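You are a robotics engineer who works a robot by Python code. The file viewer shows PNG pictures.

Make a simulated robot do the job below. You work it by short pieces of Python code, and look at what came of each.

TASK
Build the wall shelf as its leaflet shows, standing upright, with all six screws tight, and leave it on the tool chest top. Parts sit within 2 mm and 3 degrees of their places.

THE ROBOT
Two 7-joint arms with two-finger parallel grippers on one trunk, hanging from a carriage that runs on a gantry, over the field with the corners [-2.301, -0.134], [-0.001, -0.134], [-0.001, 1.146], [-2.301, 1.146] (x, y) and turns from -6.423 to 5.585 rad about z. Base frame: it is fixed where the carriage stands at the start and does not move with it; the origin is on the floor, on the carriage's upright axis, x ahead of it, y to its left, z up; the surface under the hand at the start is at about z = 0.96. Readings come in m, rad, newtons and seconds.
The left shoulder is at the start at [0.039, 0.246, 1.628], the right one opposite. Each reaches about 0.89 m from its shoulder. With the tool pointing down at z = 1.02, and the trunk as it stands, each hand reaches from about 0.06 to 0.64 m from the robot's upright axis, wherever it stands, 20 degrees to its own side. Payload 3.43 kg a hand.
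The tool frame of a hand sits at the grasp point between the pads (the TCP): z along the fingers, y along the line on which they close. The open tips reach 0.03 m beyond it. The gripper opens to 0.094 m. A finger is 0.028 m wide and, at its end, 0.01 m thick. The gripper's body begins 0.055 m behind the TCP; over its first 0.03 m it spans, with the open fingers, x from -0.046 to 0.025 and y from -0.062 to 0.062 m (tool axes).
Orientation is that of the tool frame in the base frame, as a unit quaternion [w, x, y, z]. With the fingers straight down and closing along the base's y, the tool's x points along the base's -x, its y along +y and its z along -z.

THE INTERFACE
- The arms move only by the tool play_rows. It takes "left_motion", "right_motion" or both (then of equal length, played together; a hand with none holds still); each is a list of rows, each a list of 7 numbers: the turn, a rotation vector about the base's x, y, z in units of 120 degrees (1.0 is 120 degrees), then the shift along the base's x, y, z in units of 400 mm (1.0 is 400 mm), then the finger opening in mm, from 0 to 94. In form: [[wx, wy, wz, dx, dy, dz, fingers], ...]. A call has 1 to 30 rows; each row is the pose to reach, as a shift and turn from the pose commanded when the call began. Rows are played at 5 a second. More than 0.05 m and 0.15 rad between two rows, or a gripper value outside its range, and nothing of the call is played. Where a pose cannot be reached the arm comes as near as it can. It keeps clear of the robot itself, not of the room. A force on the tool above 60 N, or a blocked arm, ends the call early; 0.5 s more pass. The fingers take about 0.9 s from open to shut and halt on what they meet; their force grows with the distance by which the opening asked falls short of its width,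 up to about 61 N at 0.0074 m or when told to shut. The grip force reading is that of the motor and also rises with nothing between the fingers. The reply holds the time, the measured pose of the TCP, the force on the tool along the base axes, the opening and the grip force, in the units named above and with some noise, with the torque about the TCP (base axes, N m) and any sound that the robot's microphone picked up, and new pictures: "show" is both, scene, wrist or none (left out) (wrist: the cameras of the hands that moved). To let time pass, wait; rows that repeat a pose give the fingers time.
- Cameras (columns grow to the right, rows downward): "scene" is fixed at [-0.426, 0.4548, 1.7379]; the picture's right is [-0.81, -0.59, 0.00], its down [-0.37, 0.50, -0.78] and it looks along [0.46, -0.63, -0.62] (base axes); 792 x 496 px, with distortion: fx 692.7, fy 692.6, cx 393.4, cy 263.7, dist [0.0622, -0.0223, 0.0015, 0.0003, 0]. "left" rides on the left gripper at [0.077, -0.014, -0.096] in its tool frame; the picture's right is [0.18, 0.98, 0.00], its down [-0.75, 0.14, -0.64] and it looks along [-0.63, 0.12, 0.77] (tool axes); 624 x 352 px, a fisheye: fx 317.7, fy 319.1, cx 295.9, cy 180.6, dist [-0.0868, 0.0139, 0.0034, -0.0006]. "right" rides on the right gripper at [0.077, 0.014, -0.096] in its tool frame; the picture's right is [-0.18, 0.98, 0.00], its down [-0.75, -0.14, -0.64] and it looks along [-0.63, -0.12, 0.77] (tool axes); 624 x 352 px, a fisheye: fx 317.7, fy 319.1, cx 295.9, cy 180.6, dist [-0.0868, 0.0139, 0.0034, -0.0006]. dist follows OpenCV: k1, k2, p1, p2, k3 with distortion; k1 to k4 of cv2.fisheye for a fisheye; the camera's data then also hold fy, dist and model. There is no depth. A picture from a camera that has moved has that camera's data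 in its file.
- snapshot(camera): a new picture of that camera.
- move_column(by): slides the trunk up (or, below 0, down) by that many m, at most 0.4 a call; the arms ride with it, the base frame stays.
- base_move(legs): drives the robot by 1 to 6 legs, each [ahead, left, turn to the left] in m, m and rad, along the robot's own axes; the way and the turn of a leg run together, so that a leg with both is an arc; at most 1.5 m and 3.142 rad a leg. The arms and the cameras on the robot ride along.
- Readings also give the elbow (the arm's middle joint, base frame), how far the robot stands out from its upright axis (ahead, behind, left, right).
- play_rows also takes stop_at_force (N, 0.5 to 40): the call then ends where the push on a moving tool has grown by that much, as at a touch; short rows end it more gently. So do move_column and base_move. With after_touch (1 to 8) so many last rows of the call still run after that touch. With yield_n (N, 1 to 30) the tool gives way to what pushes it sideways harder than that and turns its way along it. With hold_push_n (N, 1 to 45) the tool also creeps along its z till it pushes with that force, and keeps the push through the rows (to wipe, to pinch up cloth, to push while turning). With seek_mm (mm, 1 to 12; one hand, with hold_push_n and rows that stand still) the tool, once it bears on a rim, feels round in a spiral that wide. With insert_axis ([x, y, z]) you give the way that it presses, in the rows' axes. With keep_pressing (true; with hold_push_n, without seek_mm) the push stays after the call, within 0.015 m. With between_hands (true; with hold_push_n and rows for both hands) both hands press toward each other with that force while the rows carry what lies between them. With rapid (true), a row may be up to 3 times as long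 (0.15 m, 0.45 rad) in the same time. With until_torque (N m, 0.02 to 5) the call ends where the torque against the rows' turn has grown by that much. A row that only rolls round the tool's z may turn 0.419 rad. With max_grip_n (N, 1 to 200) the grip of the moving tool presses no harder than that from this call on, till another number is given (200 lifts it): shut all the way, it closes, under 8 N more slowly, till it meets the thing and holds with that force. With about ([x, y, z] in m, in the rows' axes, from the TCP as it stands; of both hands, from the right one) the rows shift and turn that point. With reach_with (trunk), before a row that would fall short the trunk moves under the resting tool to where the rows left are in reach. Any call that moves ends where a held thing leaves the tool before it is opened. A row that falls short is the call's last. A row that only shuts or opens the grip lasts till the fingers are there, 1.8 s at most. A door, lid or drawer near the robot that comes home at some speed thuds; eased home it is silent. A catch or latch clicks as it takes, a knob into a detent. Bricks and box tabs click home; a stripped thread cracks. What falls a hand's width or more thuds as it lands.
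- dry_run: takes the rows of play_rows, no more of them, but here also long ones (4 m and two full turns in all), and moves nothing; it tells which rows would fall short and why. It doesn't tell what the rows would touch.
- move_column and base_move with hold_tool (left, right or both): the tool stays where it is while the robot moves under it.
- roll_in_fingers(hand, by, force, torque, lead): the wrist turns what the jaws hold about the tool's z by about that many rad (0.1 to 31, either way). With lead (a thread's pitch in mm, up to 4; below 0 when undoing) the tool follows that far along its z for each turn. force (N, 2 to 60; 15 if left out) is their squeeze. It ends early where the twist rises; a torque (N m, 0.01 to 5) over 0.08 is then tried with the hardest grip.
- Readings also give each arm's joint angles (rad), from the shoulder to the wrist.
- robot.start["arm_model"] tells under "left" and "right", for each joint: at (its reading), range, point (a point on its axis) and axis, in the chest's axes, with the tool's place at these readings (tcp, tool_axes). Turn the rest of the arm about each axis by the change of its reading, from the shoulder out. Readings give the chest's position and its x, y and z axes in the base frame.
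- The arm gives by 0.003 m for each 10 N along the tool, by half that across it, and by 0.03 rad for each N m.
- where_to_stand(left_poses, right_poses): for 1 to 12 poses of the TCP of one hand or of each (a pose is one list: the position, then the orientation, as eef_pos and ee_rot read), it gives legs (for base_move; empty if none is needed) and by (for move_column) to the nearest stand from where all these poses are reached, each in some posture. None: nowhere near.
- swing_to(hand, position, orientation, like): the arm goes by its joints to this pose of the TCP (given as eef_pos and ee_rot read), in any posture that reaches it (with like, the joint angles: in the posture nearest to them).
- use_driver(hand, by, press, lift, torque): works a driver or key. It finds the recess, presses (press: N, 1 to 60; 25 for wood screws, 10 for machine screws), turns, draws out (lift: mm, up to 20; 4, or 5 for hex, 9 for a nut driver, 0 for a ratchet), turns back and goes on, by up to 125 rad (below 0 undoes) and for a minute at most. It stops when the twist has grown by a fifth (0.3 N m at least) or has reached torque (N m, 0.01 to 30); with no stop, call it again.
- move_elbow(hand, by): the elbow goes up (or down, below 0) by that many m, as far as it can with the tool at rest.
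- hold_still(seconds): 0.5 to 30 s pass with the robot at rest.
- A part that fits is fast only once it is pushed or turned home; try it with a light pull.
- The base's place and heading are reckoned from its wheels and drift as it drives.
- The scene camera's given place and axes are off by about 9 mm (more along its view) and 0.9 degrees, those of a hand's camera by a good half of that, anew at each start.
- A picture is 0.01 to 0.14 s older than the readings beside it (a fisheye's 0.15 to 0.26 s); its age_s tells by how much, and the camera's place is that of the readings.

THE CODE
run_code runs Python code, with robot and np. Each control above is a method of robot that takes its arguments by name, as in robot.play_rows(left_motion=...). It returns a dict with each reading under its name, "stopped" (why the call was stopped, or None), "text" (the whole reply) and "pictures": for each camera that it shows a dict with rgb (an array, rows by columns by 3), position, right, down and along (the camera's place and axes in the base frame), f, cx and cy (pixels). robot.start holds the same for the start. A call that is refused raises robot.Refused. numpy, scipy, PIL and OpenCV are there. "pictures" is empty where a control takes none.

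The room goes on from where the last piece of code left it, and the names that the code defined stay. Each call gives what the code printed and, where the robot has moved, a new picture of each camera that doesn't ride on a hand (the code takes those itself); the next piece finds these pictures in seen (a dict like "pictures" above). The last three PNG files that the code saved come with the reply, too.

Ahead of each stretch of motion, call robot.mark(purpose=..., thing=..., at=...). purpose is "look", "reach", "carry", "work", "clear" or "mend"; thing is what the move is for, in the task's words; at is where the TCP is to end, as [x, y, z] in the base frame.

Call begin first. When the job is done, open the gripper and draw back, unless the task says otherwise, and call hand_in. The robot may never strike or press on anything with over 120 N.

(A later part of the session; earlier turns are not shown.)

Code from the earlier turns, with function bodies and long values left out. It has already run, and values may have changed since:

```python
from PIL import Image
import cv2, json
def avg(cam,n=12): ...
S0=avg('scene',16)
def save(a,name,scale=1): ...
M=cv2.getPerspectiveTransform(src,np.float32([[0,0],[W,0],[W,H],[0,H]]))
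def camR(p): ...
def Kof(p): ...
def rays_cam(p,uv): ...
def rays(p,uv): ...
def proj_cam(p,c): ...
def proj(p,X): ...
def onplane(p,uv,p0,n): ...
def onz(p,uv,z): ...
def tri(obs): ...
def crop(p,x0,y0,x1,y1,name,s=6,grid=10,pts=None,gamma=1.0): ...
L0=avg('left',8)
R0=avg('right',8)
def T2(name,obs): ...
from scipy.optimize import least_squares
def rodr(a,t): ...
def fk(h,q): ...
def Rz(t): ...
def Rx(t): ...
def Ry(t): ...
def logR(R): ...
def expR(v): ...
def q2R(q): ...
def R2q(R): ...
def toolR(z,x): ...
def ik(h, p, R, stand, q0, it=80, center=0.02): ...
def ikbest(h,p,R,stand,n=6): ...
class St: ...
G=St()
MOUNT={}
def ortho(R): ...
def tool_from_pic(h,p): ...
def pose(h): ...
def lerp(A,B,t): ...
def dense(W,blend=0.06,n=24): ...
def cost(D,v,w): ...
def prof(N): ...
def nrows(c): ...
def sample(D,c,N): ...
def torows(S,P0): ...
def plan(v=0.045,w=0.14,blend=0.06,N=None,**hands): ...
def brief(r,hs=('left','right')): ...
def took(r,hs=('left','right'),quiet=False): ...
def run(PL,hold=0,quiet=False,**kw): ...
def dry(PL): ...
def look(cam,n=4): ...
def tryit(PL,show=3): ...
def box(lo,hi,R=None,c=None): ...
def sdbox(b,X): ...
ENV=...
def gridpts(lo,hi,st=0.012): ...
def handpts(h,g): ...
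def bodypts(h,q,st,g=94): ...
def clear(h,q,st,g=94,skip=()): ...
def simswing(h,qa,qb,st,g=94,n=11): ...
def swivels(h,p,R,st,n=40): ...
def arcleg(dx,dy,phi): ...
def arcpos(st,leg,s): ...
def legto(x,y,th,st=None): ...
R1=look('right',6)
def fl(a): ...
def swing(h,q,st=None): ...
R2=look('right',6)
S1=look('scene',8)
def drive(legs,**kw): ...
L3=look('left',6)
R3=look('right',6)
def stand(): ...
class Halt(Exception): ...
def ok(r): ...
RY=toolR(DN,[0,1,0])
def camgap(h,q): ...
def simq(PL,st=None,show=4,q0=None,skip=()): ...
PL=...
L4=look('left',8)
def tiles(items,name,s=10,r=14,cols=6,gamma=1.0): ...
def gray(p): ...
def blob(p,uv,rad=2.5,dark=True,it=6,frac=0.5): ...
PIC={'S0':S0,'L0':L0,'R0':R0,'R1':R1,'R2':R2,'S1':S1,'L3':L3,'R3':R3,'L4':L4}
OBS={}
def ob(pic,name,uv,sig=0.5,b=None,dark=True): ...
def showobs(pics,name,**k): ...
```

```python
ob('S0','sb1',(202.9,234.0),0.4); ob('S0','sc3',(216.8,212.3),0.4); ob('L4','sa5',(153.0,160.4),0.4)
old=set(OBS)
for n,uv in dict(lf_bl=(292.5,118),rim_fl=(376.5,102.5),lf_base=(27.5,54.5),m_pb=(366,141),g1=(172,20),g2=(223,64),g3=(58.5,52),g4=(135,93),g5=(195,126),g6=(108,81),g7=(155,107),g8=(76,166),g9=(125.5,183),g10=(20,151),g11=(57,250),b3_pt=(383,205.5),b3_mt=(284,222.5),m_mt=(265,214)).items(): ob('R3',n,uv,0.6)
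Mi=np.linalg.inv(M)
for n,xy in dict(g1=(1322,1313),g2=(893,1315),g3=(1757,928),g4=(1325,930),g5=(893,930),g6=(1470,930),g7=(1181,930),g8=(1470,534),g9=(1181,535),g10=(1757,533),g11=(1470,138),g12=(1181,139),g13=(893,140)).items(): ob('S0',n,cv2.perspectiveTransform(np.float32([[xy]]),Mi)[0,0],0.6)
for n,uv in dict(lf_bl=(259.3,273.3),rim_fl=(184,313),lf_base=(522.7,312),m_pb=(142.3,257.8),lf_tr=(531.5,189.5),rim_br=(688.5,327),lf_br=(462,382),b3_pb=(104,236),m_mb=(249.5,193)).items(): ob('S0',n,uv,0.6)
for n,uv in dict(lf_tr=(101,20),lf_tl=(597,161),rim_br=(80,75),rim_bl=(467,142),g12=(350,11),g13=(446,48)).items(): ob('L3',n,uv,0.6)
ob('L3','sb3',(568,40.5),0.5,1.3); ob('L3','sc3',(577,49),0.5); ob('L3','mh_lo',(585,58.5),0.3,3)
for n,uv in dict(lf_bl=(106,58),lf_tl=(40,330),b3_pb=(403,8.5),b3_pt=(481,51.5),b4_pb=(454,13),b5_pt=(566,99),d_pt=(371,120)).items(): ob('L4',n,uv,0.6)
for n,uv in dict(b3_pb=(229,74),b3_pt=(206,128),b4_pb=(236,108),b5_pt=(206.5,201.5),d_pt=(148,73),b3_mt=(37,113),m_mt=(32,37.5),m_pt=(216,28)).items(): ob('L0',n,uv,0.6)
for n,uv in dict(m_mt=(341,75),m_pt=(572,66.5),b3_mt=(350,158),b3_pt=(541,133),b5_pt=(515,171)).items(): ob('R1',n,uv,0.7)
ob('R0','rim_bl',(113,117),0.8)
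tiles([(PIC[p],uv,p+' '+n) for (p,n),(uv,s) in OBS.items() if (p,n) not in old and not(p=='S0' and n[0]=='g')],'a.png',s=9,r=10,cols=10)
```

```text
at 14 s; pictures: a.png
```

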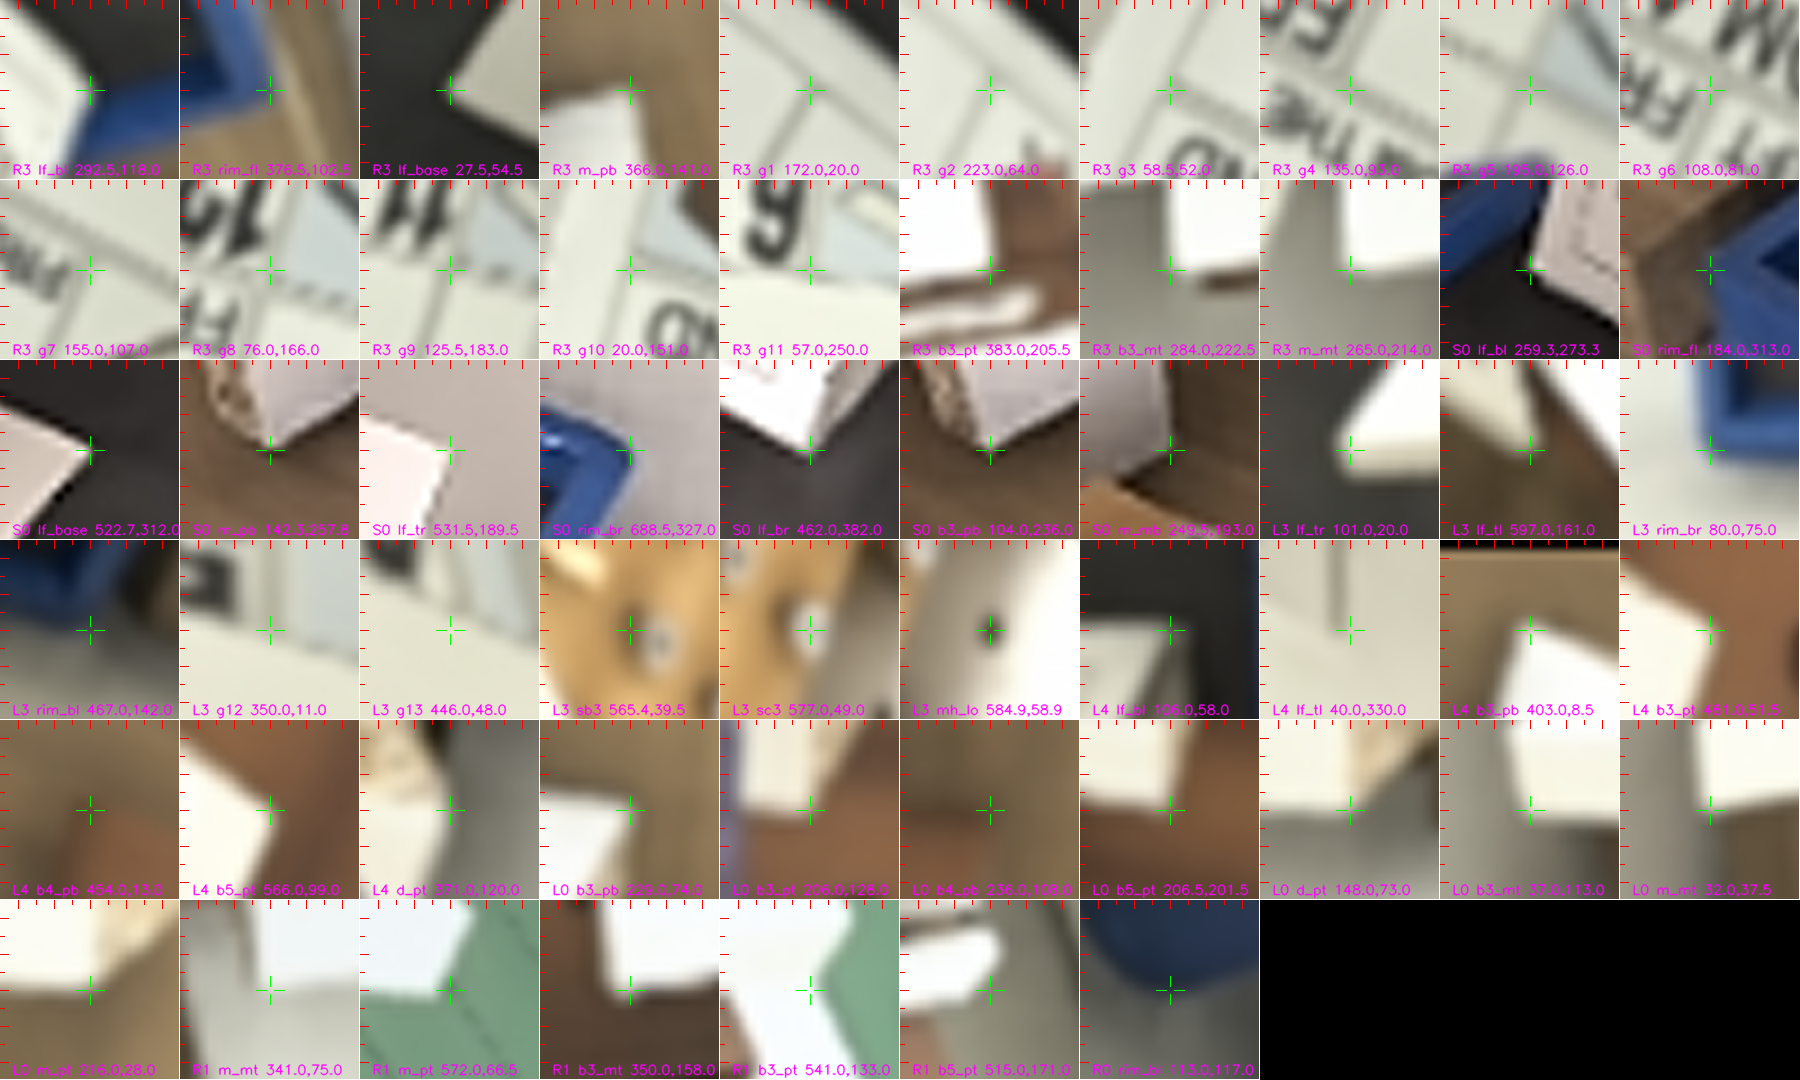

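```python
ob('L3','sb3',(568.7,41),0.5); ob('L4','lf_tl',(38.7,330),0.8); ob('L4','b3_pb',(402.5,7.8),0.6); ob('L4','b4_pb',(453,13),1.0); ob('L4','lf_bl',(106,57.3),0.6)
ob('R1','m_mt',(340,75),0.7); ob('R1','m_pt',(570.5,67),0.7); ob('R1','b3_mt',(348.3,158.3),0.7); del OBS[('R1','b3_pt')]; ob('R1','b5_pt',(513.5,171.5),1.0); del OBS[('R0','rim_bl')]
ob('L0','b3_pt',(206.3,128.3),0.6)
BOLT={'left':[blob(L0,u,r_,True,frac=0.3) for u,r_ in(((136.5,251),5),((210.5,266),6),((398,283.5),5),((454.5,283),4))],'right':[blob(R2,u,r_,True,frac=0.3) for u,r_ in(((129.5,295.5),9),((188,297.5),12),((392.5,280.5),14),((472.5,262),13))]}
BOLT['left']=[blob(L3,u,r_,True,frac=0.3) for u,r_ in(((136.5,251),11),((210.5,266),13),((398,283.5),11),((454.5,283),9))]
tiles([(L3,u,'L') for u in BOLT['left']]+[(R2,u,'R') for u in BOLT['right']],'a.png',s=7,r=15,cols=8,gamma=0.6)
CAL={'left':np.zeros(6),'right':np.zeros(6),'scene':np.zeros(6)}; EP={0:np.zeros(3)}; EPC={0:np.zeros(2),1:np.array(stand()[:2])}
def epT(e,v=None):
    v=EP.get(e,np.zeros(3)) if v is None else v; c=np.r_[EPC[e],0]; R=Rz(v[2]); return R,c-R@c+[v[0],v[1],0]
def mount(h,c=None):
    c=CAL[h] if c is None else c; return MOUNT[h][0]+c[:3],expR(c[3:])@MOUNT[h][1]
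def setcam(p,pos,R):
    q=dict(p); q['position']=pos; q['right'],q['down'],q['along']=R.T; return q
def fix(p,cal=None,ep=None,world=True):
    cal=cal or CAL
    if p['cam']=='scene': c=cal['scene']; return setcam(p,p['position']+c[:3],expR(c[3:])@ortho(camR(p)))
    t,R=p['tool']; mp,mR=mount(p['cam'],cal[p['cam']]); pos=t+R@mp; Rc=R@mR
    if world:
        Re,te=epT(p['epoch'],None if ep is None else ep.get(p['epoch'],EP.get(p['epoch'],np.zeros(3)))); pos=Re@pos+te; Rc=Re@Rc
    return setcam(p,pos,Rc)
def intool(p):
    return setcam(p,*mount(p['cam']))
PT={}; EXTRA=[]
def BA(verbose=True):
    from collections import Counter
    cnt=Counter(n for p,n in OBS); names=[n for n in cnt if cnt[n]>=2]; eps=sorted({PIC[p]['epoch'] for p,n in OBS if PIC[p]['cam']!='scene'}-{0})
    for n in names:
        if n not in PT: PT[n]=tri([(fix(PIC[p]),uv) for (p,m),(uv,s) in OBS.items() if m==n])[0]
    x0=np.r_[CAL['left'],CAL['right'],CAL['scene'],getattr(G,'bolt',[0.025,-0.065,0.052,0.026]),np.concatenate([EP.get(e,np.zeros(3)) for e in eps]),np.concatenate([PT[n] for n in names])]
    byp={}
    for (p,n),(uv,s) in OBS.items():
        if n in names: byp.setdefault(p,[]).append((names.index(n),uv,s))
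    byp={p:(np.array([a[0] for a in v]),np.array([a[1] for a in v]),np.array([a[2] for a in v])) for p,v in byp.items()}
    pics=[p for p in byp if PIC[p]['cam']!='scene']; n0=len(x0); x0=np.r_[x0,np.zeros(6*len(pics))]
    def un(x): return {'left':x[:6],'right':x[6:12],'scene':x[12:18]},x[18:22],{e:x[22+3*i:25+3*i] for i,e in enumerate(eps)},x[22+3*len(eps):n0].reshape(-1,3),x[n0:].reshape(-1,6)
    def res(x,det=False):
        cal,b,ep,X,dp=un(x); out=[]; D={}
        for p,(ix,uv,s) in byp.items():
            q=fix(PIC[p],cal,ep)
            if p in pics: d=dp[pics.index(p)]; q=setcam(q,q['position']+d[:3],expR(d[3:])@camR(q))
            e=proj(q,X[ix])-uv; out.append((e/s[:,None]).ravel()); D[p]=e
        B=np.array([[b[0],-b[2],b[1]],[b[0],-b[3],b[1]],[b[0],b[3],b[1]],[b[0],b[2],b[1]]])
        for h,p in(('left',L0),('right',R0)):
            e=proj(setcam(p,*mount(h,cal[h])),B)-BOLT[h]; out.append(e.ravel()/0.5); D[h]=e
            out.append(cal[h]/np.r_[[0.003]*3,[0.006]*3])
        out+=[cal['scene']/np.r_[[0.006]*3,[0.009]*3],[(b[0]-0.025)/0.002]]+[ep[e]/[0.01,0.01,0.03] for e in eps]+[(dp/np.r_[[0.0003]*3,[0.001]*3]).ravel()]
        Pn=dict(zip(names,X))
        for f in EXTRA: out.append(np.atleast_1d(f(Pn)))
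        return D if det else np.concatenate(out)
    s=least_squares(res,x0,loss='soft_l1',f_scale=1.5,x_scale=0.001,max_nfev=40); cal,b,ep,X,dp=un(s.x)
    CAL.update({k:v.copy() for k,v in cal.items()}); EP.update({k:v.copy() for k,v in ep.items()}); PT.update(dict(zip(names,X))); G.bolt=b
    sd=np.sqrt(np.diag(np.linalg.inv(s.jac.T@s.jac)))
    if verbose:
        print('cost',s.cost,len(s.fun)-len(s.x)); 
        for i,k in enumerate(('left','right','scene')): print(k,cal[k]*1000,'sd',(sd[6*i:6*i+6]*1000).round(1))
        print('bolt',b,'ep',ep,sd[22:22+3*len(eps)]); D=res(s.x,True)
        for p,(ix,uv,sg) in byp.items(): print(p,'rms %.2f'%np.sqrt((D[p]**2).mean()),[(names[i],e.round(1)) for i,e in zip(ix,D[p]) if np.abs(e).max()>1.0],(dp[pics.index(p)]*1000).round(1) if p in pics else '')
        print(D['left'].round(1).ravel(),D['right'].round(1).ravel())
BA()
for n,X in PT.items(): print(n,X)
```

```text
cost 84.03977111940266 90
left [ 1.2031  1.772  -9.1328  2.5994  2.0973  2.7212] sd [1.2 0.5 1.8 1.8 2.3 1.5]
right [-1.6812 -2.3403 -2.686   0.8629  3.9452  6.5438] sd [1.2 0.4 1.7 1.6 2.4 1.7]
scene [ 0.8138 -7.0794  6.7041 -0.095   7.6207 -0.3884] sd [3.4 4.4 4.  3.7 2.3 3.3]
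bolt [ 0.0262 -0.0713  0.0353  0.0195] ep {1: array([ 0.005 ,  0.0047, -0.0028])} [0.0016 0.0018 0.0024]
L4 rms 0.24 [] [-0.1 -0.1  0.2 -0.5  0.5 -0.4]
R0 rms 0.15 [] [ 0.2 -0.1 -0.4 -0.6  0.8 -1. ]
S0 rms 0.29 [] 
R2 rms 0.10 [] [ 0.1  0.   0.1  0.  -0.5  0.1]
R1 rms 0.48 [('b3_mt', array([-0.2, -1.2]))] [-0.2  0.  -0.2 -0.   1.2 -0. ]
R3 rms 0.63 [('b3_mt', array([2.8, 0.5])), ('m_mt', array([ 2.5, -0.1]))] [-0.1  0.1  0.1 -0.3 -2.   0.8]
L0 rms 0.26 [] [-0.1  0.1  0.  -0.1  0.5  0.4]
L3 rms 0.17 [] [ 0.2  0.   0.1 -0.  -2.7 -0.4]
[ 0.1  0.3 -0.3  0.6  0.2 -0.5 -0.4 -1.2] [ -0.2   0.1   0.2 -11.8  -0.1   1.    0.3   0. ]
sb1 [ 0.4271 -0.1591  1.0163]
sc1 [ 0.4571 -0.1588  1.0165]
sb3 [ 0.4271 -0.2188  1.0172]
sc3 [ 0.457  -0.219   1.0173]
sa5 [ 0.3973 -0.2787  1.0167]
sb5 [ 0.427  -0.2792  1.0172]
mh_up [ 0.5168 -0.2195  1.0565]
mh_lo [ 0.5164 -0.2196  0.998 ]
s4a [ 0.6768 -0.0856  1.0112]
s4b [ 0.6746 -0.0853  1.068 ]
s4c [ 0.6867 -0.2276  1.0516]
lf_bl [ 0.3176 -0.1781  0.9678]
rim_fl [ 0.3379 -0.029   0.9719]
lf_base [-0.1038 -0.3642  0.9669]
m_pb [ 0.5133 -0.0842  0.9695]
g1 [ 0.0078 -0.1798  0.9742]
g2 [ 0.1051 -0.178   0.9794]
g3 [-0.0926 -0.2226  1.0485]
g4 [ 0.0035 -0.2153  1.0551]
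g5 [ 0.1026 -0.2174  1.0548]
g6 [-0.0343 -0.2104  1.0608]
g7 [ 0.0319 -0.2124  1.0605]
g8 [-0.0266 -0.2667  1.124 ]
g9 [ 0.0372 -0.2625  1.1282]
g10 [-0.0948 -0.2613  1.1285]
g11 [-0.0279 -0.3084  1.2013]
b3_pt [ 0.6408 -0.0853  1.0988]
b3_mt [ 0.6423 -0.3554  1.0978]
m_mt [ 0.5325 -0.3553  1.085 ]
g12 [ 0.0394 -0.3106  1.2003]
g13 [ 0.1067 -0.3132  1.1988]
lf_tr [-0.1027 -0.3259  1.2262]
rim_br [-0.3324 -0.4858  0.9716]
b3_pb [ 0.6267 -0.0853  0.968 ]
lf_tl [ 0.3175 -0.3295  1.2267]
b4_pb [ 0.6763 -0.0691  0.9785]
b5_pt [ 0.7496 -0.0842  1.0999]
d_pt [ 0.5849 -0.1588  1.089 ]
m_pt [ 0.5305 -0.0851  1.0874]
at 14 s; pictures: a.png
```

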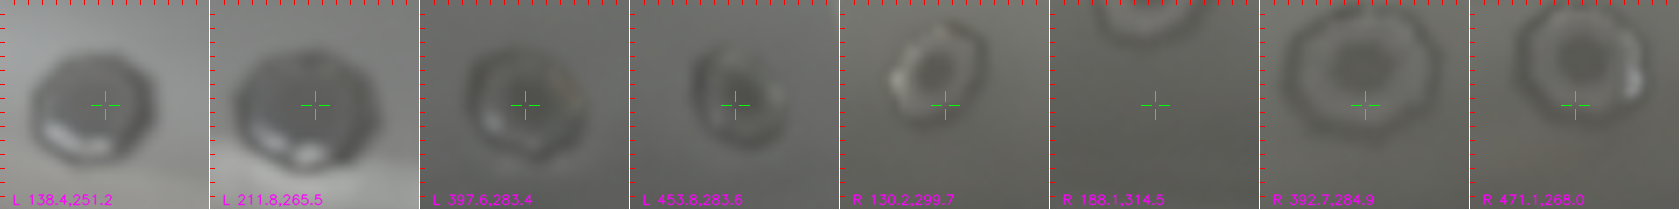

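```python
BOLT={'left':np.array([(136.7,251.5),(210.7,266.3),(398,283.5),(454.3,283.3)]),'right':np.array([(129.3,295.3),(187.5,297.5),(392.3,280.3),(472.2,262)])}
for k in[('R3','b3_mt'),('R3','m_mt')]: del OBS[k]
def c_leaf(P):
    X=np.array([P[n] for n in P if (n[0]=='g' and n[1].isdigit()) or n in('lf_bl','lf_tr','lf_tl')]); X=X-X.mean(0); n=np.linalg.svd(X,full_matrices=False)[2][2]; n*=np.sign(n[1]); return X@n/0.0005
def c_lvl(P): return np.array([P['lf_tr'][2]-P['lf_tl'][2],P['rim_fl'][2]-P['rim_br'][2],P['m_pb'][2]-P['b3_pb'][2],P['m_mt'][2]-P['m_pt'][2],P['b3_mt'][2]-P['b3_pt'][2],P['mh_up'][0]-P['mh_lo'][0],P['mh_up'][1]-P['mh_lo'][1]])/0.0005
EXTRA[:]=[c_leaf,c_lvl]
BA()
for n,X in PT.items(): print(n,X)
```

```text
cost 50.38787639013385 109
left [ 3.1734  1.0717 -7.7682  1.7835  0.3034  2.3591] sd [1.1 0.5 1.7 1.8 2.2 1.5]
right [-0.4739 -1.699  -2.0685  1.2027  3.1666  6.0024] sd [1.1 0.4 1.5 1.5 2.4 1.7]
scene [ 0.7749 -9.2008  7.8609  2.7642  7.9084 -0.9642] sd [3.4 4.4 3.6 3.4 2.  3.3]
bolt [ 0.025  -0.0681  0.0377  0.0207] ep {1: array([ 0.0048,  0.0041, -0.0049])} [0.0015 0.0017 0.0025]
L4 rms 0.24 [] [-0.1 -0.1  0.4 -0.9  0.7 -0.2]
R0 rms 0.16 [] [ 0.3 -0.2 -0.5 -0.7  0.7 -1.8]
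S0 rms 0.39 [('g7', array([ 0.1, -1.3]))] 
R2 rms 0.12 [] [ 0.1  0.1  0.1  0.2 -0.6  0.2]
R1 rms 0.44 [('m_pt', array([-1. ,  0.1]))] [-0.2  0.1 -0.3 -0.3  1.6  0.3]
R3 rms 0.31 [] [-0.1  0.1 -0.   0.2 -2.   1. ]
L0 rms 0.30 [] [-0.1  0.1  0.  -0.3  0.5  0.2]
L3 rms 0.23 [] [ 0.2  0.1  0.2  0.  -3.5 -0.2]
[ 0.   0.2  0.   0.2 -0.1 -0.2 -0.2 -0.6] [-0.5 -0.2  0.2  0.1  0.3 -0.1 -0.1  0.4]
sb1 [ 0.4259 -0.1591  1.0159]
sc1 [ 0.4558 -0.1589  1.016 ]
sb3 [ 0.4258 -0.2187  1.0168]
sc3 [ 0.4556 -0.2189  1.0169]
sa5 [ 0.396  -0.2785  1.0164]
sb5 [ 0.4256 -0.279   1.0169]
mh_up [ 0.5151 -0.2196  1.0561]
mh_lo [ 0.5149 -0.2196  0.9976]
s4a [ 0.6764 -0.0863  1.0087]
s4b [ 0.6731 -0.0857  1.0671]
s4c [ 0.684  -0.227   1.0524]
lf_bl [ 0.3164 -0.1779  0.9675]
rim_fl [ 0.3376 -0.0295  0.971 ]
lf_base [-0.1052 -0.363   0.9665]
m_pb [ 0.5137 -0.0852  0.968 ]
g1 [ 0.0056 -0.1782  0.9752]
g2 [ 0.1063 -0.1799  0.976 ]
g3 [-0.0943 -0.2203  1.0491]
g4 [ 0.0066 -0.2214  1.0489]
g5 [ 0.1068 -0.2228  1.0493]
g6 [-0.029  -0.2218  1.0503]
g7 [ 0.0392 -0.2229  1.0509]
g8 [-0.0285 -0.265   1.1238]
g9 [ 0.0387 -0.2665  1.1252]
g10 [-0.0949 -0.265   1.1256]
g11 [-0.0287 -0.3096  1.2   ]
b3_pt [ 0.6391 -0.0856  1.0981]
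b3_mt [ 0.6402 -0.3543  1.0981]
m_mt [ 0.5305 -0.3544  1.0855]
g12 [ 0.0377 -0.3098  1.1995]
g13 [ 0.1037 -0.3117  1.2003]
lf_tr [-0.1037 -0.3243  1.2262]
rim_br [-0.3333 -0.4844  0.971 ]
b3_pb [ 0.625  -0.0857  0.968 ]
lf_tl [ 0.3157 -0.3291  1.226 ]
b4_pb [ 0.6762 -0.0698  0.9752]
b5_pt [ 0.7475 -0.0846  1.0994]
d_pt [ 0.584  -0.1599  1.0863]
m_pt [ 0.5293 -0.0856  1.0857]
at 14 s; pictures: none, as the robot has not moved
```

```python
def overlay(p,segs,x0,y0,x1,y1,name,s=6,gamma=1.0,fixed=False,ret=False):
    q=p if fixed else fix(p)
    a=np.clip(p['rgb'],0,255).astype(np.float32)
    if gamma!=1: a=255*(a/255)**gamma
    im=np.clip(cv2.warpAffine(a,np.float32([[s,0,-x0*s],[0,s,-y0*s]]),(int((x1-x0)*s),int((y1-y0)*s)),flags=cv2.INTER_CUBIC),0,255).astype(np.uint8).copy()
    cols=[(255,0,0),(0,255,0),(255,255,0),(255,0,255),(0,255,255)]
    for sg in segs:
        A,B=np.array(sg[0],float),np.array(sg[1],float); c=cols[sg[2]] if len(sg)>2 else cols[0]
        n=max(2,int(np.linalg.norm(B-A)/0.003)); X=A+np.outer(np.linspace(0,1,n),B-A); X=X[((X-q['position'])@q['along'])>0.005]
        if len(X):
            for u,v in (proj(q,X)-[x0,y0])*s:
                if -10<u<im.shape[1]+10 and -10<v<im.shape[0]+10: cv2.circle(im,(int(round(u*16)),int(round(v*16))),16,c,-1,cv2.LINE_AA,4)
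    if ret: return im
    Image.fromarray(im).save(name)
def rimsegs(zt=0.974,zm=0.965,xo=0.338,xi=0.330,yo=-0.0295,yi=-0.0375):
    return [([xo,yo,zt],[xo,-0.48,zt],0),([xi,yi,zt],[xi,-0.48,zt],1),([xi,yi,zm],[xi,-0.48,zm],2),([xo,yo,zt],[-0.33,yo,zt],0),([xi,yi,zt],[-0.33,yi,zt],1),([xi,yi,zm],[-0.33,yi,zm],2),([0.3164,-0.1779,0.9665],[-0.103,-0.173,0.9665],3)]
overlay(R3,rimsegs(),220,0,400,140,'a.png',8,0.7)
overlay(S0,rimsegs(),175,250,300,370,'b.png',10,0.7)
overlay(L4,rimsegs(),60,0,180,130,'c.png',8,0.7)
```

```text
at 14 s; pictures: a.png, b.png, c.png
```

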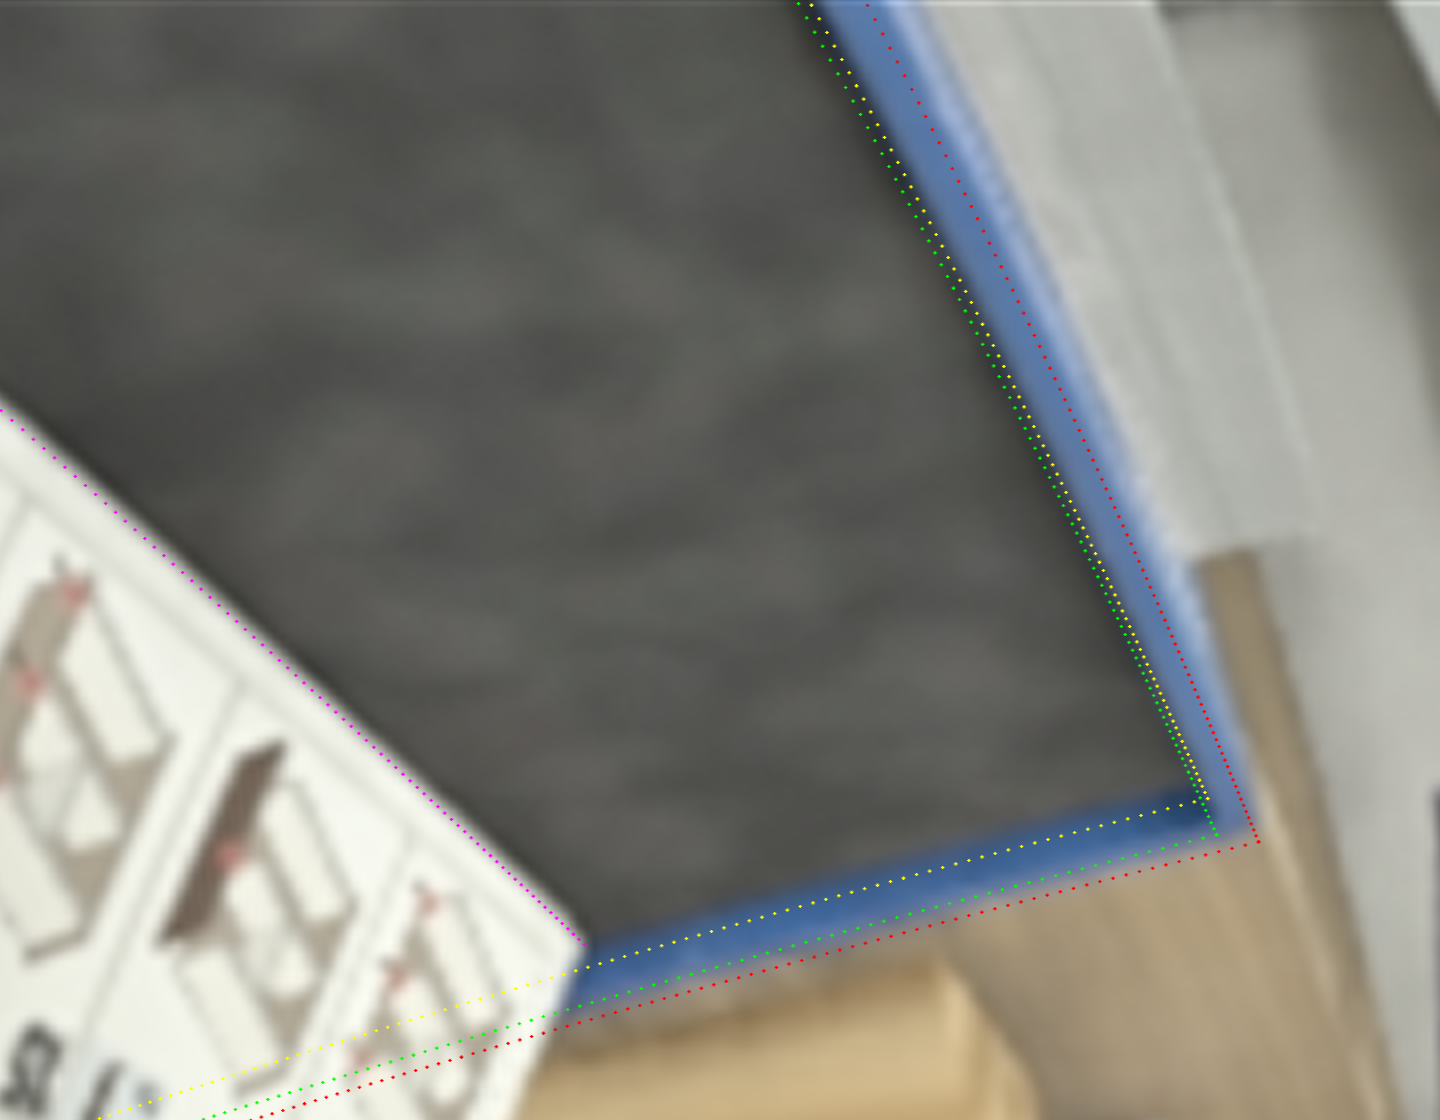

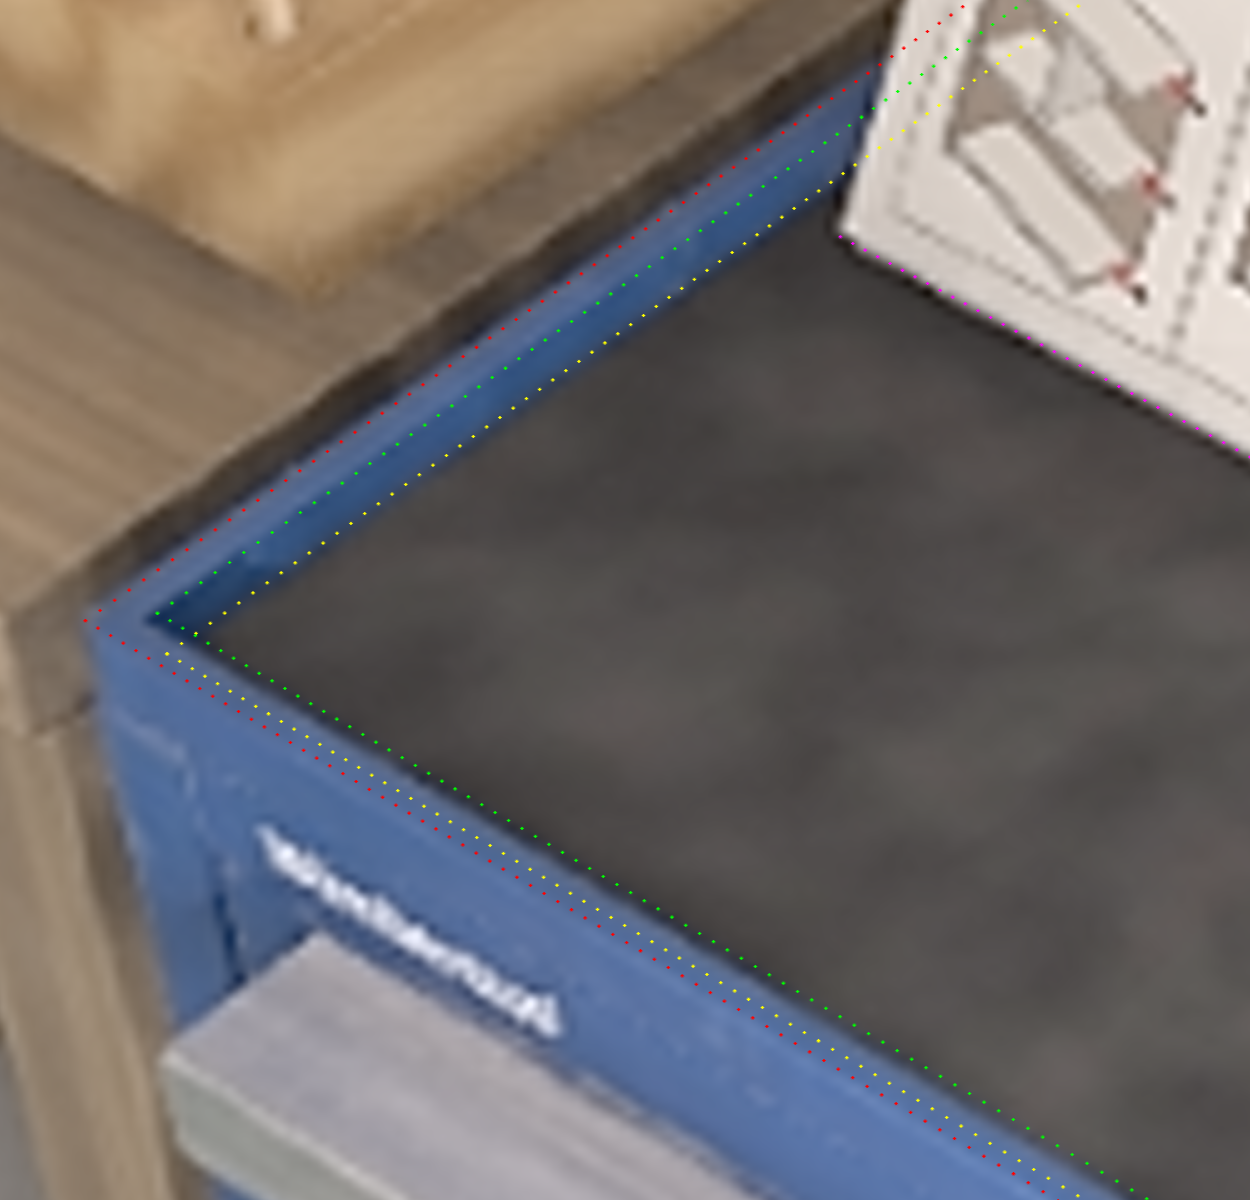

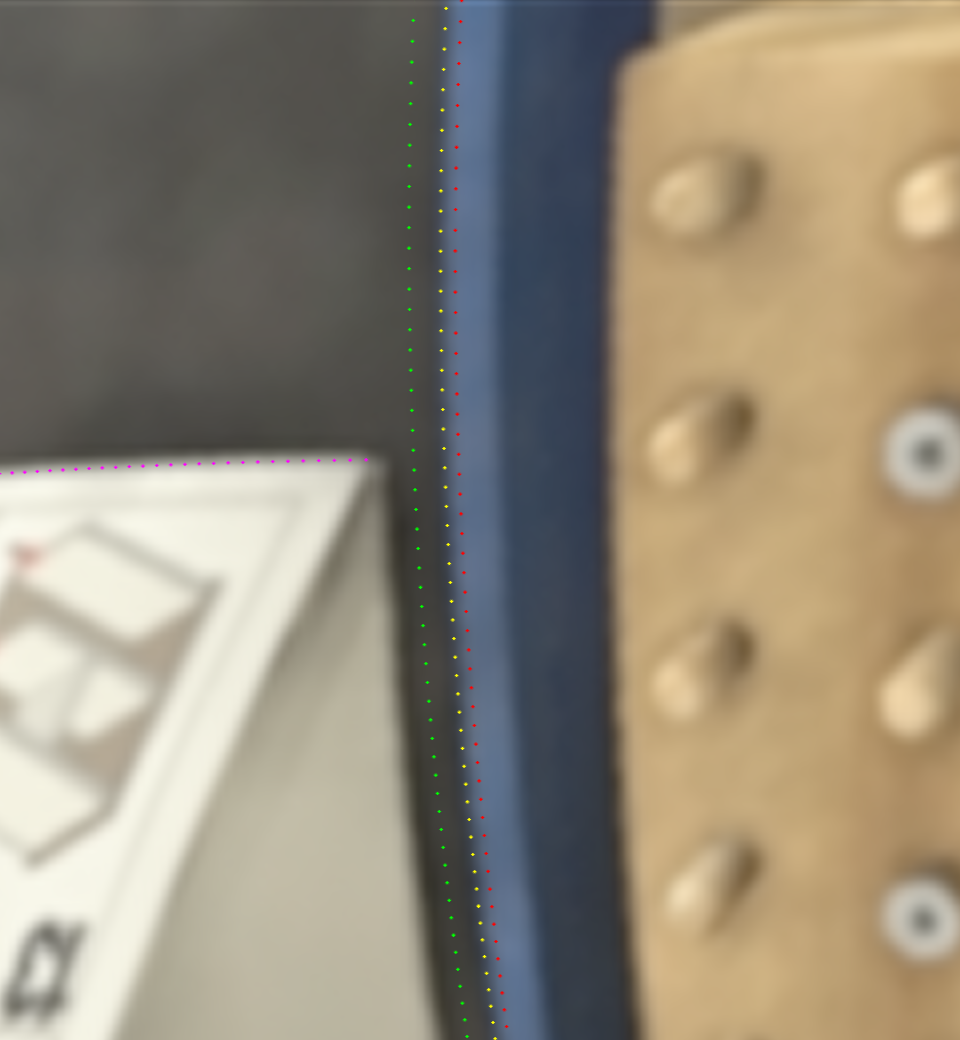

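```python
def rpose(h):
    p=robot.snapshot(camera=h)['pictures'][h]; return tool_from_pic(h,p)
def toW(t,R,e=None):
    Re,te=epT(G.epoch if e is None else e); return Re@t+te,Re@R
def fromW(t,R):
    Re,te=epT(G.epoch); return Re.T@(np.array(t)-te),Re.T@R
def pose(h): return toW(*rpose(h))
def rstand():
    c=G.r['chest position']; ax=G.r['chest axes'][0]; t=np.arctan2(ax[1],ax[0]); h=G.r['robot x, y, heading'][2]; t+=2*np.pi*np.round((h-t)/(2*np.pi)); return (c[0],c[1],t,c[2])
def stand():
    s=rstand(); Re,te=epT(G.epoch); c=Re@[s[0],s[1],0]+te; return (c[0],c[1],s[2]+EP[G.epoch][2],s[3])
def torows(S,P0):
    Re=epT(G.epoch)[0]
    return [[float(x) for x in np.r_[Re.T@logR(s[1]@P0[1].T)/(2*np.pi/3),Re.T@(s[0]-P0[0])/0.4,min(94,max(0,s[2]))]] for s in S]
def swing(h,q):
    st=rstand(); t,R,_,_=fk(h,q); Rb=Rz(st[2]); p=Rb@t+[st[0],st[1],st[3]]
    return ok(took(robot.swing_to(hand=h,position=fl(p),orientation=R2q(Rb@R),like=fl(q)),[h]))
def drive(legs,**kw):
    before=stand(); e0=G.epoch
    r=took(robot.base_move(legs=legs,**kw)); G.epoch+=1; c=np.array(rstand()[:2]); EPC[G.epoch]=c
    Re,te=epT(e0); cw=(Re@np.r_[c,0]+te)[:2]; EP[G.epoch]=np.r_[cw-c,EP[e0][2]]; print('stand',np.round(stand(),4)); return ok(r)
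def mark(purpose,thing,at): robot.mark(purpose=purpose,thing=thing,at=fl(fromW(at,np.eye(3))[0]))
def edgepts(p,A,B,n=20,w=3.0,sign=0,ch=None,fixed=False,thr=4):
    q=p if fixed else fix(p); g=gray(p) if ch is None else np.ascontiguousarray((p['rgb'].astype(np.float32)@np.array(ch,np.float32)))
    A=np.array(A,float);B=np.array(B,float); X=A+np.outer(np.linspace(0,1,n),B-A); uv=proj(q,X); t=proj(q,X+(B-A)*1e-3)-uv; t/=np.linalg.norm(t,axis=1)[:,None]; nr=np.c_[-t[:,1],t[:,0]]
    s=np.arange(-w-1,w+1.01,0.1); out=[]
    for u,tt,nn in zip(uv,t,nr):
        if not(2<u[0]<g.shape[1]-3 and 2<u[1]<g.shape[0]-3): continue
        pr=0
        for k in(-1.5,-0.5,0.5,1.5):
            xy=(u+k*tt+np.outer(s,nn)).astype(np.float32); pr=pr+cv2.remap(g,xy[:,0][None],xy[:,1][None],cv2.INTER_CUBIC)[0]/4
        d=pr[20:]-pr[:-20]; ss=s[10:-10]; d=np.abs(d) if sign==0 else d*sign; i=np.argmax(d)
        if d[i]<thr or i in(0,len(d)-1): continue
        m=(np.abs(ss-ss[i])<1.5); ww=np.clip(d-0.6*d[i],0,None)*m; out.append(u+nn*(ww@ss)/ww.sum())
    return np.array(out)
def linefit(X,ax=1,o=0,at=None):
    k=np.polyfit(X[:,ax],X[:,o],1); r=X[:,o]-np.polyval(k,X[:,ax]); m=np.abs(r)<max(2.5*np.median(np.abs(r))*1.5,1e-4); k=np.polyfit(X[m,ax],X[m,o],1)
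    return np.polyval(k,X[:,ax].mean() if at is None else at),k[0],np.std(X[m,o]-np.polyval(k,X[m,ax])),m.sum()
q4=fix(L4)
for x in(0.514,0.530):
    e=edgepts(L4,[x,-0.11,1.0857],[x,-0.27,1.0857],30,6); X=onz(q4,e,1.0857); print(linefit(X,1,0,-0.22))
print(pose('left'),stand())
ENV.update(chest=box([-0.335,-0.487,0],[0.341,-0.0275,0.962]),rimF=box([-0.335,-0.0355,0.9],[0.341,-0.0275,0.972]),rimL=box([0.333,-0.487,0.9],[0.341,-0.0275,0.972]),
  leaf=box([-0.105,-0.004,0],[0.317,0,0.30],Rx(np.radians(30)),[0,-0.176,0.966]),rack=box([0.514,-0.37,0.9],[0.80,-0.07,1.10]),block=box([0.38,-0.296,0.9],[0.472,-0.113,1.025]))
# drawer handle from two cameras
print(tri([(fix(S0),(206.5,343.5)),(fix(R3),(369,70.5))]),tri([(fix(S0),(191,355.5)),(fix(R3),(384.5,67))]))
```

```text
(np.float64(0.5142213538889835), np.float64(0.0018292576220428913), np.float64(8.422861094098489e-05), np.int64(29))
(np.float64(0.529631742702047), np.float64(0.0006422460385365074), np.float64(7.514364151763849e-05), np.int64(29))
(array([ 0.5288, -0.1485,  1.167 ]), array([[ 0.0045,  1.    ,  0.0048],
       [ 1.    , -0.0045, -0.0016],
       [-0.0015,  0.0048, -1.    ]])) (np.float64(-0.0018968644760120274), np.float64(0.17214372729301758), np.float64(-1.533857905883268), 1.6276)
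(array([ 0.2886, -0.0252,  0.9335]), [array([-0. ,  0.5]), array([-0.1,  0.5])]) (array([0.2947, 0.0028, 0.9284]), [array([ 0. , -0.7]), array([ 0.2, -0.6])])
at 14 s; pictures: none, as the robot has not moved
```

```python
G.held={'left':None,'right':None}
def other(h): return 'right' if h=='left' else 'left'
def plan(v=0.045,w=0.14,blend=0.06,N=None,start=None,**hands):
    D={};C={};P0={}
    for h,W in hands.items():
        if start: P0[h]=start[h]
        else: p,R=pose(h); P0[h]=(p,R,G.grip[h])
        WW=[P0[h]]
        for x in W:
            x=list(x)+[None]*(3-len(x)); WW.append(tuple(WW[-1][k] if x[k] is None else x[k] for k in range(3))+tuple(x[3:]))
        D[h]=dense(WW,blend); C[h]=cost(D[h],v,w)
    N=max([nrows(C[h]) for h in hands]+[N or 1])
    return {h:(P0[h],sample(D[h],C[h],N)) for h in hands}
from scipy.spatial import cKDTree
def simq(PL,st=None,show=4,q0=None,skip=(),held=None):
    st=st or stand(); qs={h:np.array(G.r[h+'_joint angles'] if q0 is None or h not in q0 else q0[h]) for h in('left','right')}; held=held or G.held
    N=len(next(iter(PL.values()))[1]); lines={h:[] for h in PL}; gs=dict(G.grip)
    for i in range(N):
        inf={}
        for h,(P0,S) in PL.items():
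            s=S[i]; qs[h],e,mg,pts=ik(h,s[0],s[1],st,qs[h],12,0.0); inf[h]=(e,mg,pts); gs[h]=s[2]
        for h,(P0,S) in PL.items():
            s=S[i]; e,mg,pts=inf[h]; q=qs[h]; k,d,_=clear(h,q,st,max(s[2],10),skip); X,r,t,R=bodypts(h,q,st,max(s[2],10)); Xo,ro,_,_=bodypts(other(h),qs[other(h)],st,gs[other(h)])
            do=(np.linalg.norm(X[::3,None]-Xo[None],axis=2)-r[::3,None]-ro[None]).min(); tx=''
            if held.get(h) is not None:
                H=held[h]@R.T+t; ds={k_:sdbox(b,H).min() for k_,b in ENV.items() if k_ not in skip}; ds['hand']=(np.linalg.norm(H[:,None]-Xo[None],axis=2)-ro[None]).min(); kk=min(ds,key=ds.get); tx='| held %s %.3f'%(kk,ds[kk])
            if i%show==show-1 or i==N-1 or e>0.003: lines[h].append('  %d %s e%.3f mg%.2f %s el%s %s %.3f oth%.2f cg%.3f %s'%(i,s[0].round(3),e,mg,q.round(2),pts[3].round(2),k,d,do,camgap(h,q),tx))
    for h in PL: print(h); print('\n'.join(lines[h]))
    return qs
def slerpR(A,B,t): return expR(logR(B@A.T)*t)@A
ZM=0.962; XA=0.17
pg=np.array([0.5219,-0.220,1.094])
PL1=plan(left=[([0.522,-0.215,1.14],RY,36),(pg,RY,36)],blend=0.03)
qs=simq(PL1,show=2,skip=('rack',))
th=np.radians(30); RF=toolR([0,-np.cos(th),-np.sin(th)],[-1,0,0]); pF=np.array([XA,-0.166,ZM])-RF@[0,0.0075,0.126]; print(pF)
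Hm=gridpts([-0.135,-0.0075,0.008],[0.135,0.0075,0.126],0.02)
Wc=[(pg+[0,0.004,0.085],RY,0,0.03),([0.49,-0.07,1.19],slerpR(RY,RF,0.3)),([0.29,-0.01,1.14],slerpR(RY,RF,0.9)),(pF+[0,0.004,0.03],RF)]
PL2=plan(left=Wc,start={'left':(pg,RY,0)})
qs2=simq(PL2,show=2,q0=qs,held={'left':Hm},skip=('rack',))
```

```text
left
  1 [ 0.525 -0.188  1.151] e0.000 mg0.22 [ 0.1   0.06  0.69  1.66 -0.08 -1.78 -0.65] el[0.29 0.08 1.3 ] block 0.099 oth0.29 cg0.079 
  3 [ 0.522 -0.219  1.106] e0.000 mg0.36 [ 0.15  0.1   0.63  1.47 -0.07 -1.65 -0.6 ] el[0.3  0.07 1.3 ] block 0.055 oth0.30 cg0.086 
  4 [ 0.522 -0.22   1.094] e0.000 mg0.39 [ 0.15  0.11  0.62  1.43 -0.06 -1.61 -0.6 ] el[0.3  0.07 1.3 ] block 0.045 oth0.30 cg0.089 
[ 0.17   -0.0606  1.0315]
left
  1 [ 0.522 -0.218  1.145] e0.000 mg0.25 [ 0.15  0.1   0.63  1.57 -0.07 -1.75 -0.61] el[0.3  0.07 1.3 ] block 0.097 oth0.29 cg0.079 | held block 0.042
  3 [ 0.51  -0.163  1.183] e0.000 mg0.13 [ 0.13 -0.06  0.84  1.84 -0.03 -1.88 -0.69] el[0.25 0.08 1.29] block 0.130 oth0.27 cg0.074 | held block 0.030
  5 [ 0.493 -0.096  1.187] e0.000 mg0.09 [ 0.17 -0.26  1.12  2.02  0.06 -1.92 -0.85] el[0.19 0.07 1.3 ] block 0.133 oth0.23 cg0.079 | held block 0.038
  7 [ 0.456 -0.06   1.182] e0.013 mg0.00 [ 0.28 -0.4   1.36  2.13  0.22 -1.92 -1.01] el[0.15 0.04 1.32] block 0.138 oth0.20 cg0.087 | held block 0.046
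  8 [ 0.432 -0.053  1.176] e0.060 mg0.00 [ 0.33 -0.4   1.45  2.17  0.36 -1.92 -1.12] el[0.15 0.03 1.32] block 0.154 oth0.20 cg0.093 | held block 0.060
  9 [ 0.408 -0.045  1.17 ] e0.099 mg0.00 [ 0.39 -0.4   1.55  2.21  0.5  -1.92 -1.24] el[0.15 0.01 1.33] block 0.168 oth0.20 cg0.098 | held block 0.073
  10 [ 0.384 -0.038  1.163] e0.126 mg0.00 [ 0.5  -0.4   1.71  2.24  0.6  -1.94 -1.36] el[ 0.15 -0.01  1.34] block 0.177 oth0.20 cg0.103 | held block 0.080
  11 [ 0.36  -0.031  1.157] e0.111 mg0.00 [ 0.71 -0.4   2.03  2.24  0.54 -1.95 -1.44] el[ 0.15 -0.06  1.37] block 0.164 oth0.21 cg0.109 | held block 0.067
  12 [ 0.335 -0.024  1.151] e0.046 mg0.00 [ 0.92 -0.4   2.36  2.21  0.39 -1.95 -1.48] el[ 0.14 -0.1   1.42] block 0.133 oth0.21 cg0.112 | held block 0.045
  13 [ 0.309 -0.018  1.144] e0.005 mg0.00 [ 0.99 -0.4   2.55  2.18  0.42 -1.99 -1.58] el[ 0.14 -0.12  1.43] block 0.131 oth0.20 cg0.116 | held block 0.045
  14 [ 0.273 -0.019  1.127] e0.029 mg0.00 [ 0.96 -0.4   2.57  2.11  0.69 -2.01 -1.8 ] el[ 0.14 -0.11  1.42] block 0.125 oth0.19 cg0.126 | held block 0.036
  15 [ 0.238 -0.03   1.106] e0.050 mg0.00 [ 0.93 -0.4   2.57  2.    0.94 -2.01 -2.03] el[ 0.14 -0.1   1.42] rimF 0.106 oth0.19 cg0.135 | held block 0.019
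  16 [ 0.204 -0.043  1.084] e0.062 mg0.00 [ 0.89 -0.4   2.57  1.87  1.17 -2.01 -2.26] el[ 0.14 -0.09  1.41] rimF 0.088 oth0.18 cg0.143 | held block 0.001
  17 [ 0.181 -0.052  1.069] e0.065 mg0.00 [ 0.86 -0.4   2.57  1.76  1.32 -2.01 -2.42] el[ 0.14 -0.09  1.4 ] rimF 0.074 oth0.17 cg0.148 | held block 0.003
  18 [ 0.17  -0.057  1.061] e0.065 mg0.00 [ 0.83 -0.4   2.57  1.7   1.39 -2.01 -2.5 ] el[ 0.14 -0.08  1.39] chest 0.066 oth0.16 cg0.150 | held leaf 0.011
at 14 s; pictures: none, as the robot has not moved
```

```python
def fkW(h,q,st=None):
    st=st or stand(); t,R,_,_=fk(h,q); Rb=Rz(st[2]); return Rb@t+[st[0],st[1],st[3]],Rb@R
def jway(h,qa,qb,g,n=5,st=None,off=None):
    out=[]
    for s in np.linspace(0,1,n+1)[1:]:
        p,R=fkW(h,np.array(qa)*(1-s)+np.array(qb)*s,st); out.append((p+(0 if off is None else np.array(off)*np.sin(np.pi*s)),R,g))
    return out
def ikq(h,p,R,q0,st=None):
    q,e,mg,pts=ik(h,p,R,st or stand(),q0,40,0.0)
    if e>0.001: print('IK miss',e)
    return q
for q,mg,el in swivels('left',pF+[0,0.004,0.03],RF,stand()): print(q,mg,el)
qa=ikq('left',pg+[0,0,0.075],RY,qs['left']); qb=ikq('left',pF+[0,0.02,0.04],RF,[-0.6,0.1,-0.3,1.6,0.3,0.3,1.7]); print(qa,qb)
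Wc=[(pg+[0,0,0.075],RY,0,0.03)]+jway('left',qa,qb,0,5,off=[0,0.07,0.03])+[(pF+[0,0.004,0.025],RF)]
PL2=plan(left=Wc,start={'left':(pg,RY,0)})
qs2=simq(PL2,show=1,q0=qs,held={'left':Hm},skip=('rack',))
```

```text
[-0.8941 -0.3552  0.1096  1.8192 -0.2606  0.0946  1.2303] 0.04618386664604529 [0.1226 0.3659 1.4037]
[-0.8962 -0.144  -0.0975  1.8241  0.0075  0.11    1.3839] 0.2556873466461249 [0.1851 0.3812 1.3941]
[ 0.8164  0.2377 -2.4963  1.7363 -1.0902 -1.9709 -1.1497] 0.036275131953363626 [ 0.3154 -0.0823  1.3808]
[-0.7285  0.3111 -0.5978  1.7964  0.6154  0.0211  1.7313] 0.4234102521532105 [0.3251 0.3433 1.3657]
[-0.421   0.5566 -1.1011  1.7446  1.0369 -0.1601  1.9638] 0.4292055849251579 [0.3967 0.2576 1.3458]
[-0.2413  0.6107 -1.3628  1.7163  1.2044 -0.266   2.0492] 0.26165455535703286 [0.4123 0.2117 1.3395]
[ 0.1686  0.1031  0.6311  1.6197 -0.0701 -1.8169 -0.6069] [-0.8859  0.1278 -0.3664  1.8566  0.3567  0.0963  1.5715]
left
  0 [ 0.522 -0.22   1.112] e0.000 mg0.35 [ 0.15  0.1   0.62  1.48 -0.07 -1.66 -0.6 ] el[0.3  0.07 1.3 ] block 0.066 oth0.30 cg0.085 | held table 0.024
  1 [ 0.522 -0.22   1.147] e0.000 mg0.25 [ 0.16  0.1   0.63  1.57 -0.07 -1.76 -0.6 ] el[0.3  0.07 1.3 ] block 0.098 oth0.30 cg0.079 | held block 0.042
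  2 [ 0.515 -0.209  1.158] e0.000 mg0.28 [ 0.08  0.07  0.61  1.69 -0.03 -1.72 -0.53] el[0.29 0.09 1.29] block 0.105 oth0.29 cg0.078 | held block 0.034
  3 [ 0.507 -0.197  1.145] e0.000 mg0.40 [-0.01  0.04  0.57  1.76  0.02 -1.61 -0.43] el[0.28 0.12 1.29] block 0.089 oth0.29 cg0.084 | held block 0.024
  4 [ 0.495 -0.184  1.132] e0.000 mg0.41 [-0.11  0.01  0.53  1.83  0.08 -1.48 -0.34] el[0.26 0.15 1.29] block 0.073 oth0.27 cg0.093 | held block 0.010
  5 [ 0.478 -0.17   1.119] e0.000 mg0.35 [-0.2  -0.06  0.5   1.88  0.14 -1.34 -0.27] el[0.24 0.18 1.29] block 0.059 oth0.26 cg0.103 | held table -0.005
  6 [ 0.457 -0.157  1.106] e0.000 mg0.23 [-0.26 -0.17  0.51  1.92  0.15 -1.18 -0.23] el[0.2 0.2 1.3] block 0.047 oth0.23 cg0.114 | held table -0.026
  7 [ 0.432 -0.144  1.094] e0.000 mg0.08 [-0.3  -0.32  0.58  1.95  0.08 -1.03 -0.19] el[0.15 0.21 1.31] block 0.036 oth0.20 cg0.126 | held block -0.038
  8 [ 0.405 -0.132  1.083] e0.002 mg0.00 [-0.36 -0.4   0.6   1.97 -0.06 -0.89 -0.02] el[0.13 0.23 1.32] block 0.025 oth0.19 cg0.136 | held block -0.044
  9 [ 0.377 -0.12   1.074] e0.002 mg0.00 [-0.48 -0.4   0.54  1.97 -0.14 -0.75  0.2 ] el[0.12 0.26 1.33] block 0.015 oth0.21 cg0.147 | held block -0.041
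  10 [ 0.348 -0.109  1.067] e0.001 mg0.00 [-0.57 -0.4   0.47  1.97 -0.18 -0.61  0.38] el[0.12 0.29 1.35] block 0.021 oth0.22 cg0.157 | held chest -0.063
  11 [ 0.319 -0.099  1.063] e0.001 mg0.00 [-0.65 -0.4   0.41  1.96 -0.21 -0.49  0.53] el[0.12 0.31 1.36] block 0.039 oth0.21 cg0.165 | held chest -0.065
  12 [ 0.29  -0.088  1.059] e0.001 mg0.00 [-0.72 -0.4   0.36  1.94 -0.24 -0.37  0.67] el[0.12 0.32 1.37] chest 0.062 oth0.21 cg0.172 | held chest -0.057
  13 [ 0.263 -0.078  1.058] e0.001 mg0.00 [-0.78 -0.4   0.31  1.92 -0.26 -0.26  0.79] el[0.11 0.34 1.38] chest 0.062 oth0.19 cg0.177 | held chest -0.044
  14 [ 0.237 -0.068  1.06 ] e0.000 mg0.00 [-0.83 -0.4   0.26  1.91 -0.28 -0.16  0.91] el[0.11 0.35 1.39] chest 0.065 oth0.17 cg0.180 | held chest -0.025
  15 [ 0.212 -0.058  1.064] e0.000 mg0.00 [-0.88 -0.4   0.22  1.9  -0.3  -0.07  1.03] el[0.11 0.36 1.4 ] chest 0.070 oth0.15 cg0.182 | held chest -0.003
  16 [ 0.188 -0.049  1.068] e0.000 mg0.00 [-0.92 -0.4   0.18  1.88 -0.32  0.03  1.13] el[0.11 0.37 1.41] rimF 0.072 oth0.13 cg0.184 | held chest 0.021
  17 [ 0.171 -0.046  1.066] e0.000 mg0.00 [-0.92 -0.4   0.16  1.84 -0.33  0.09  1.19] el[0.11 0.37 1.41] rimF 0.072 oth0.11 cg0.184 | held chest 0.034
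  18 [ 0.17  -0.057  1.056] e0.000 mg0.00 [-0.88 -0.4   0.16  1.8  -0.32  0.1   1.2 ] el[0.11 0.36 1.4 ] rimF 0.064 oth0.11 cg0.184 | held leaf 0.023
at 14 s; pictures: none, as the robot has not moved
```

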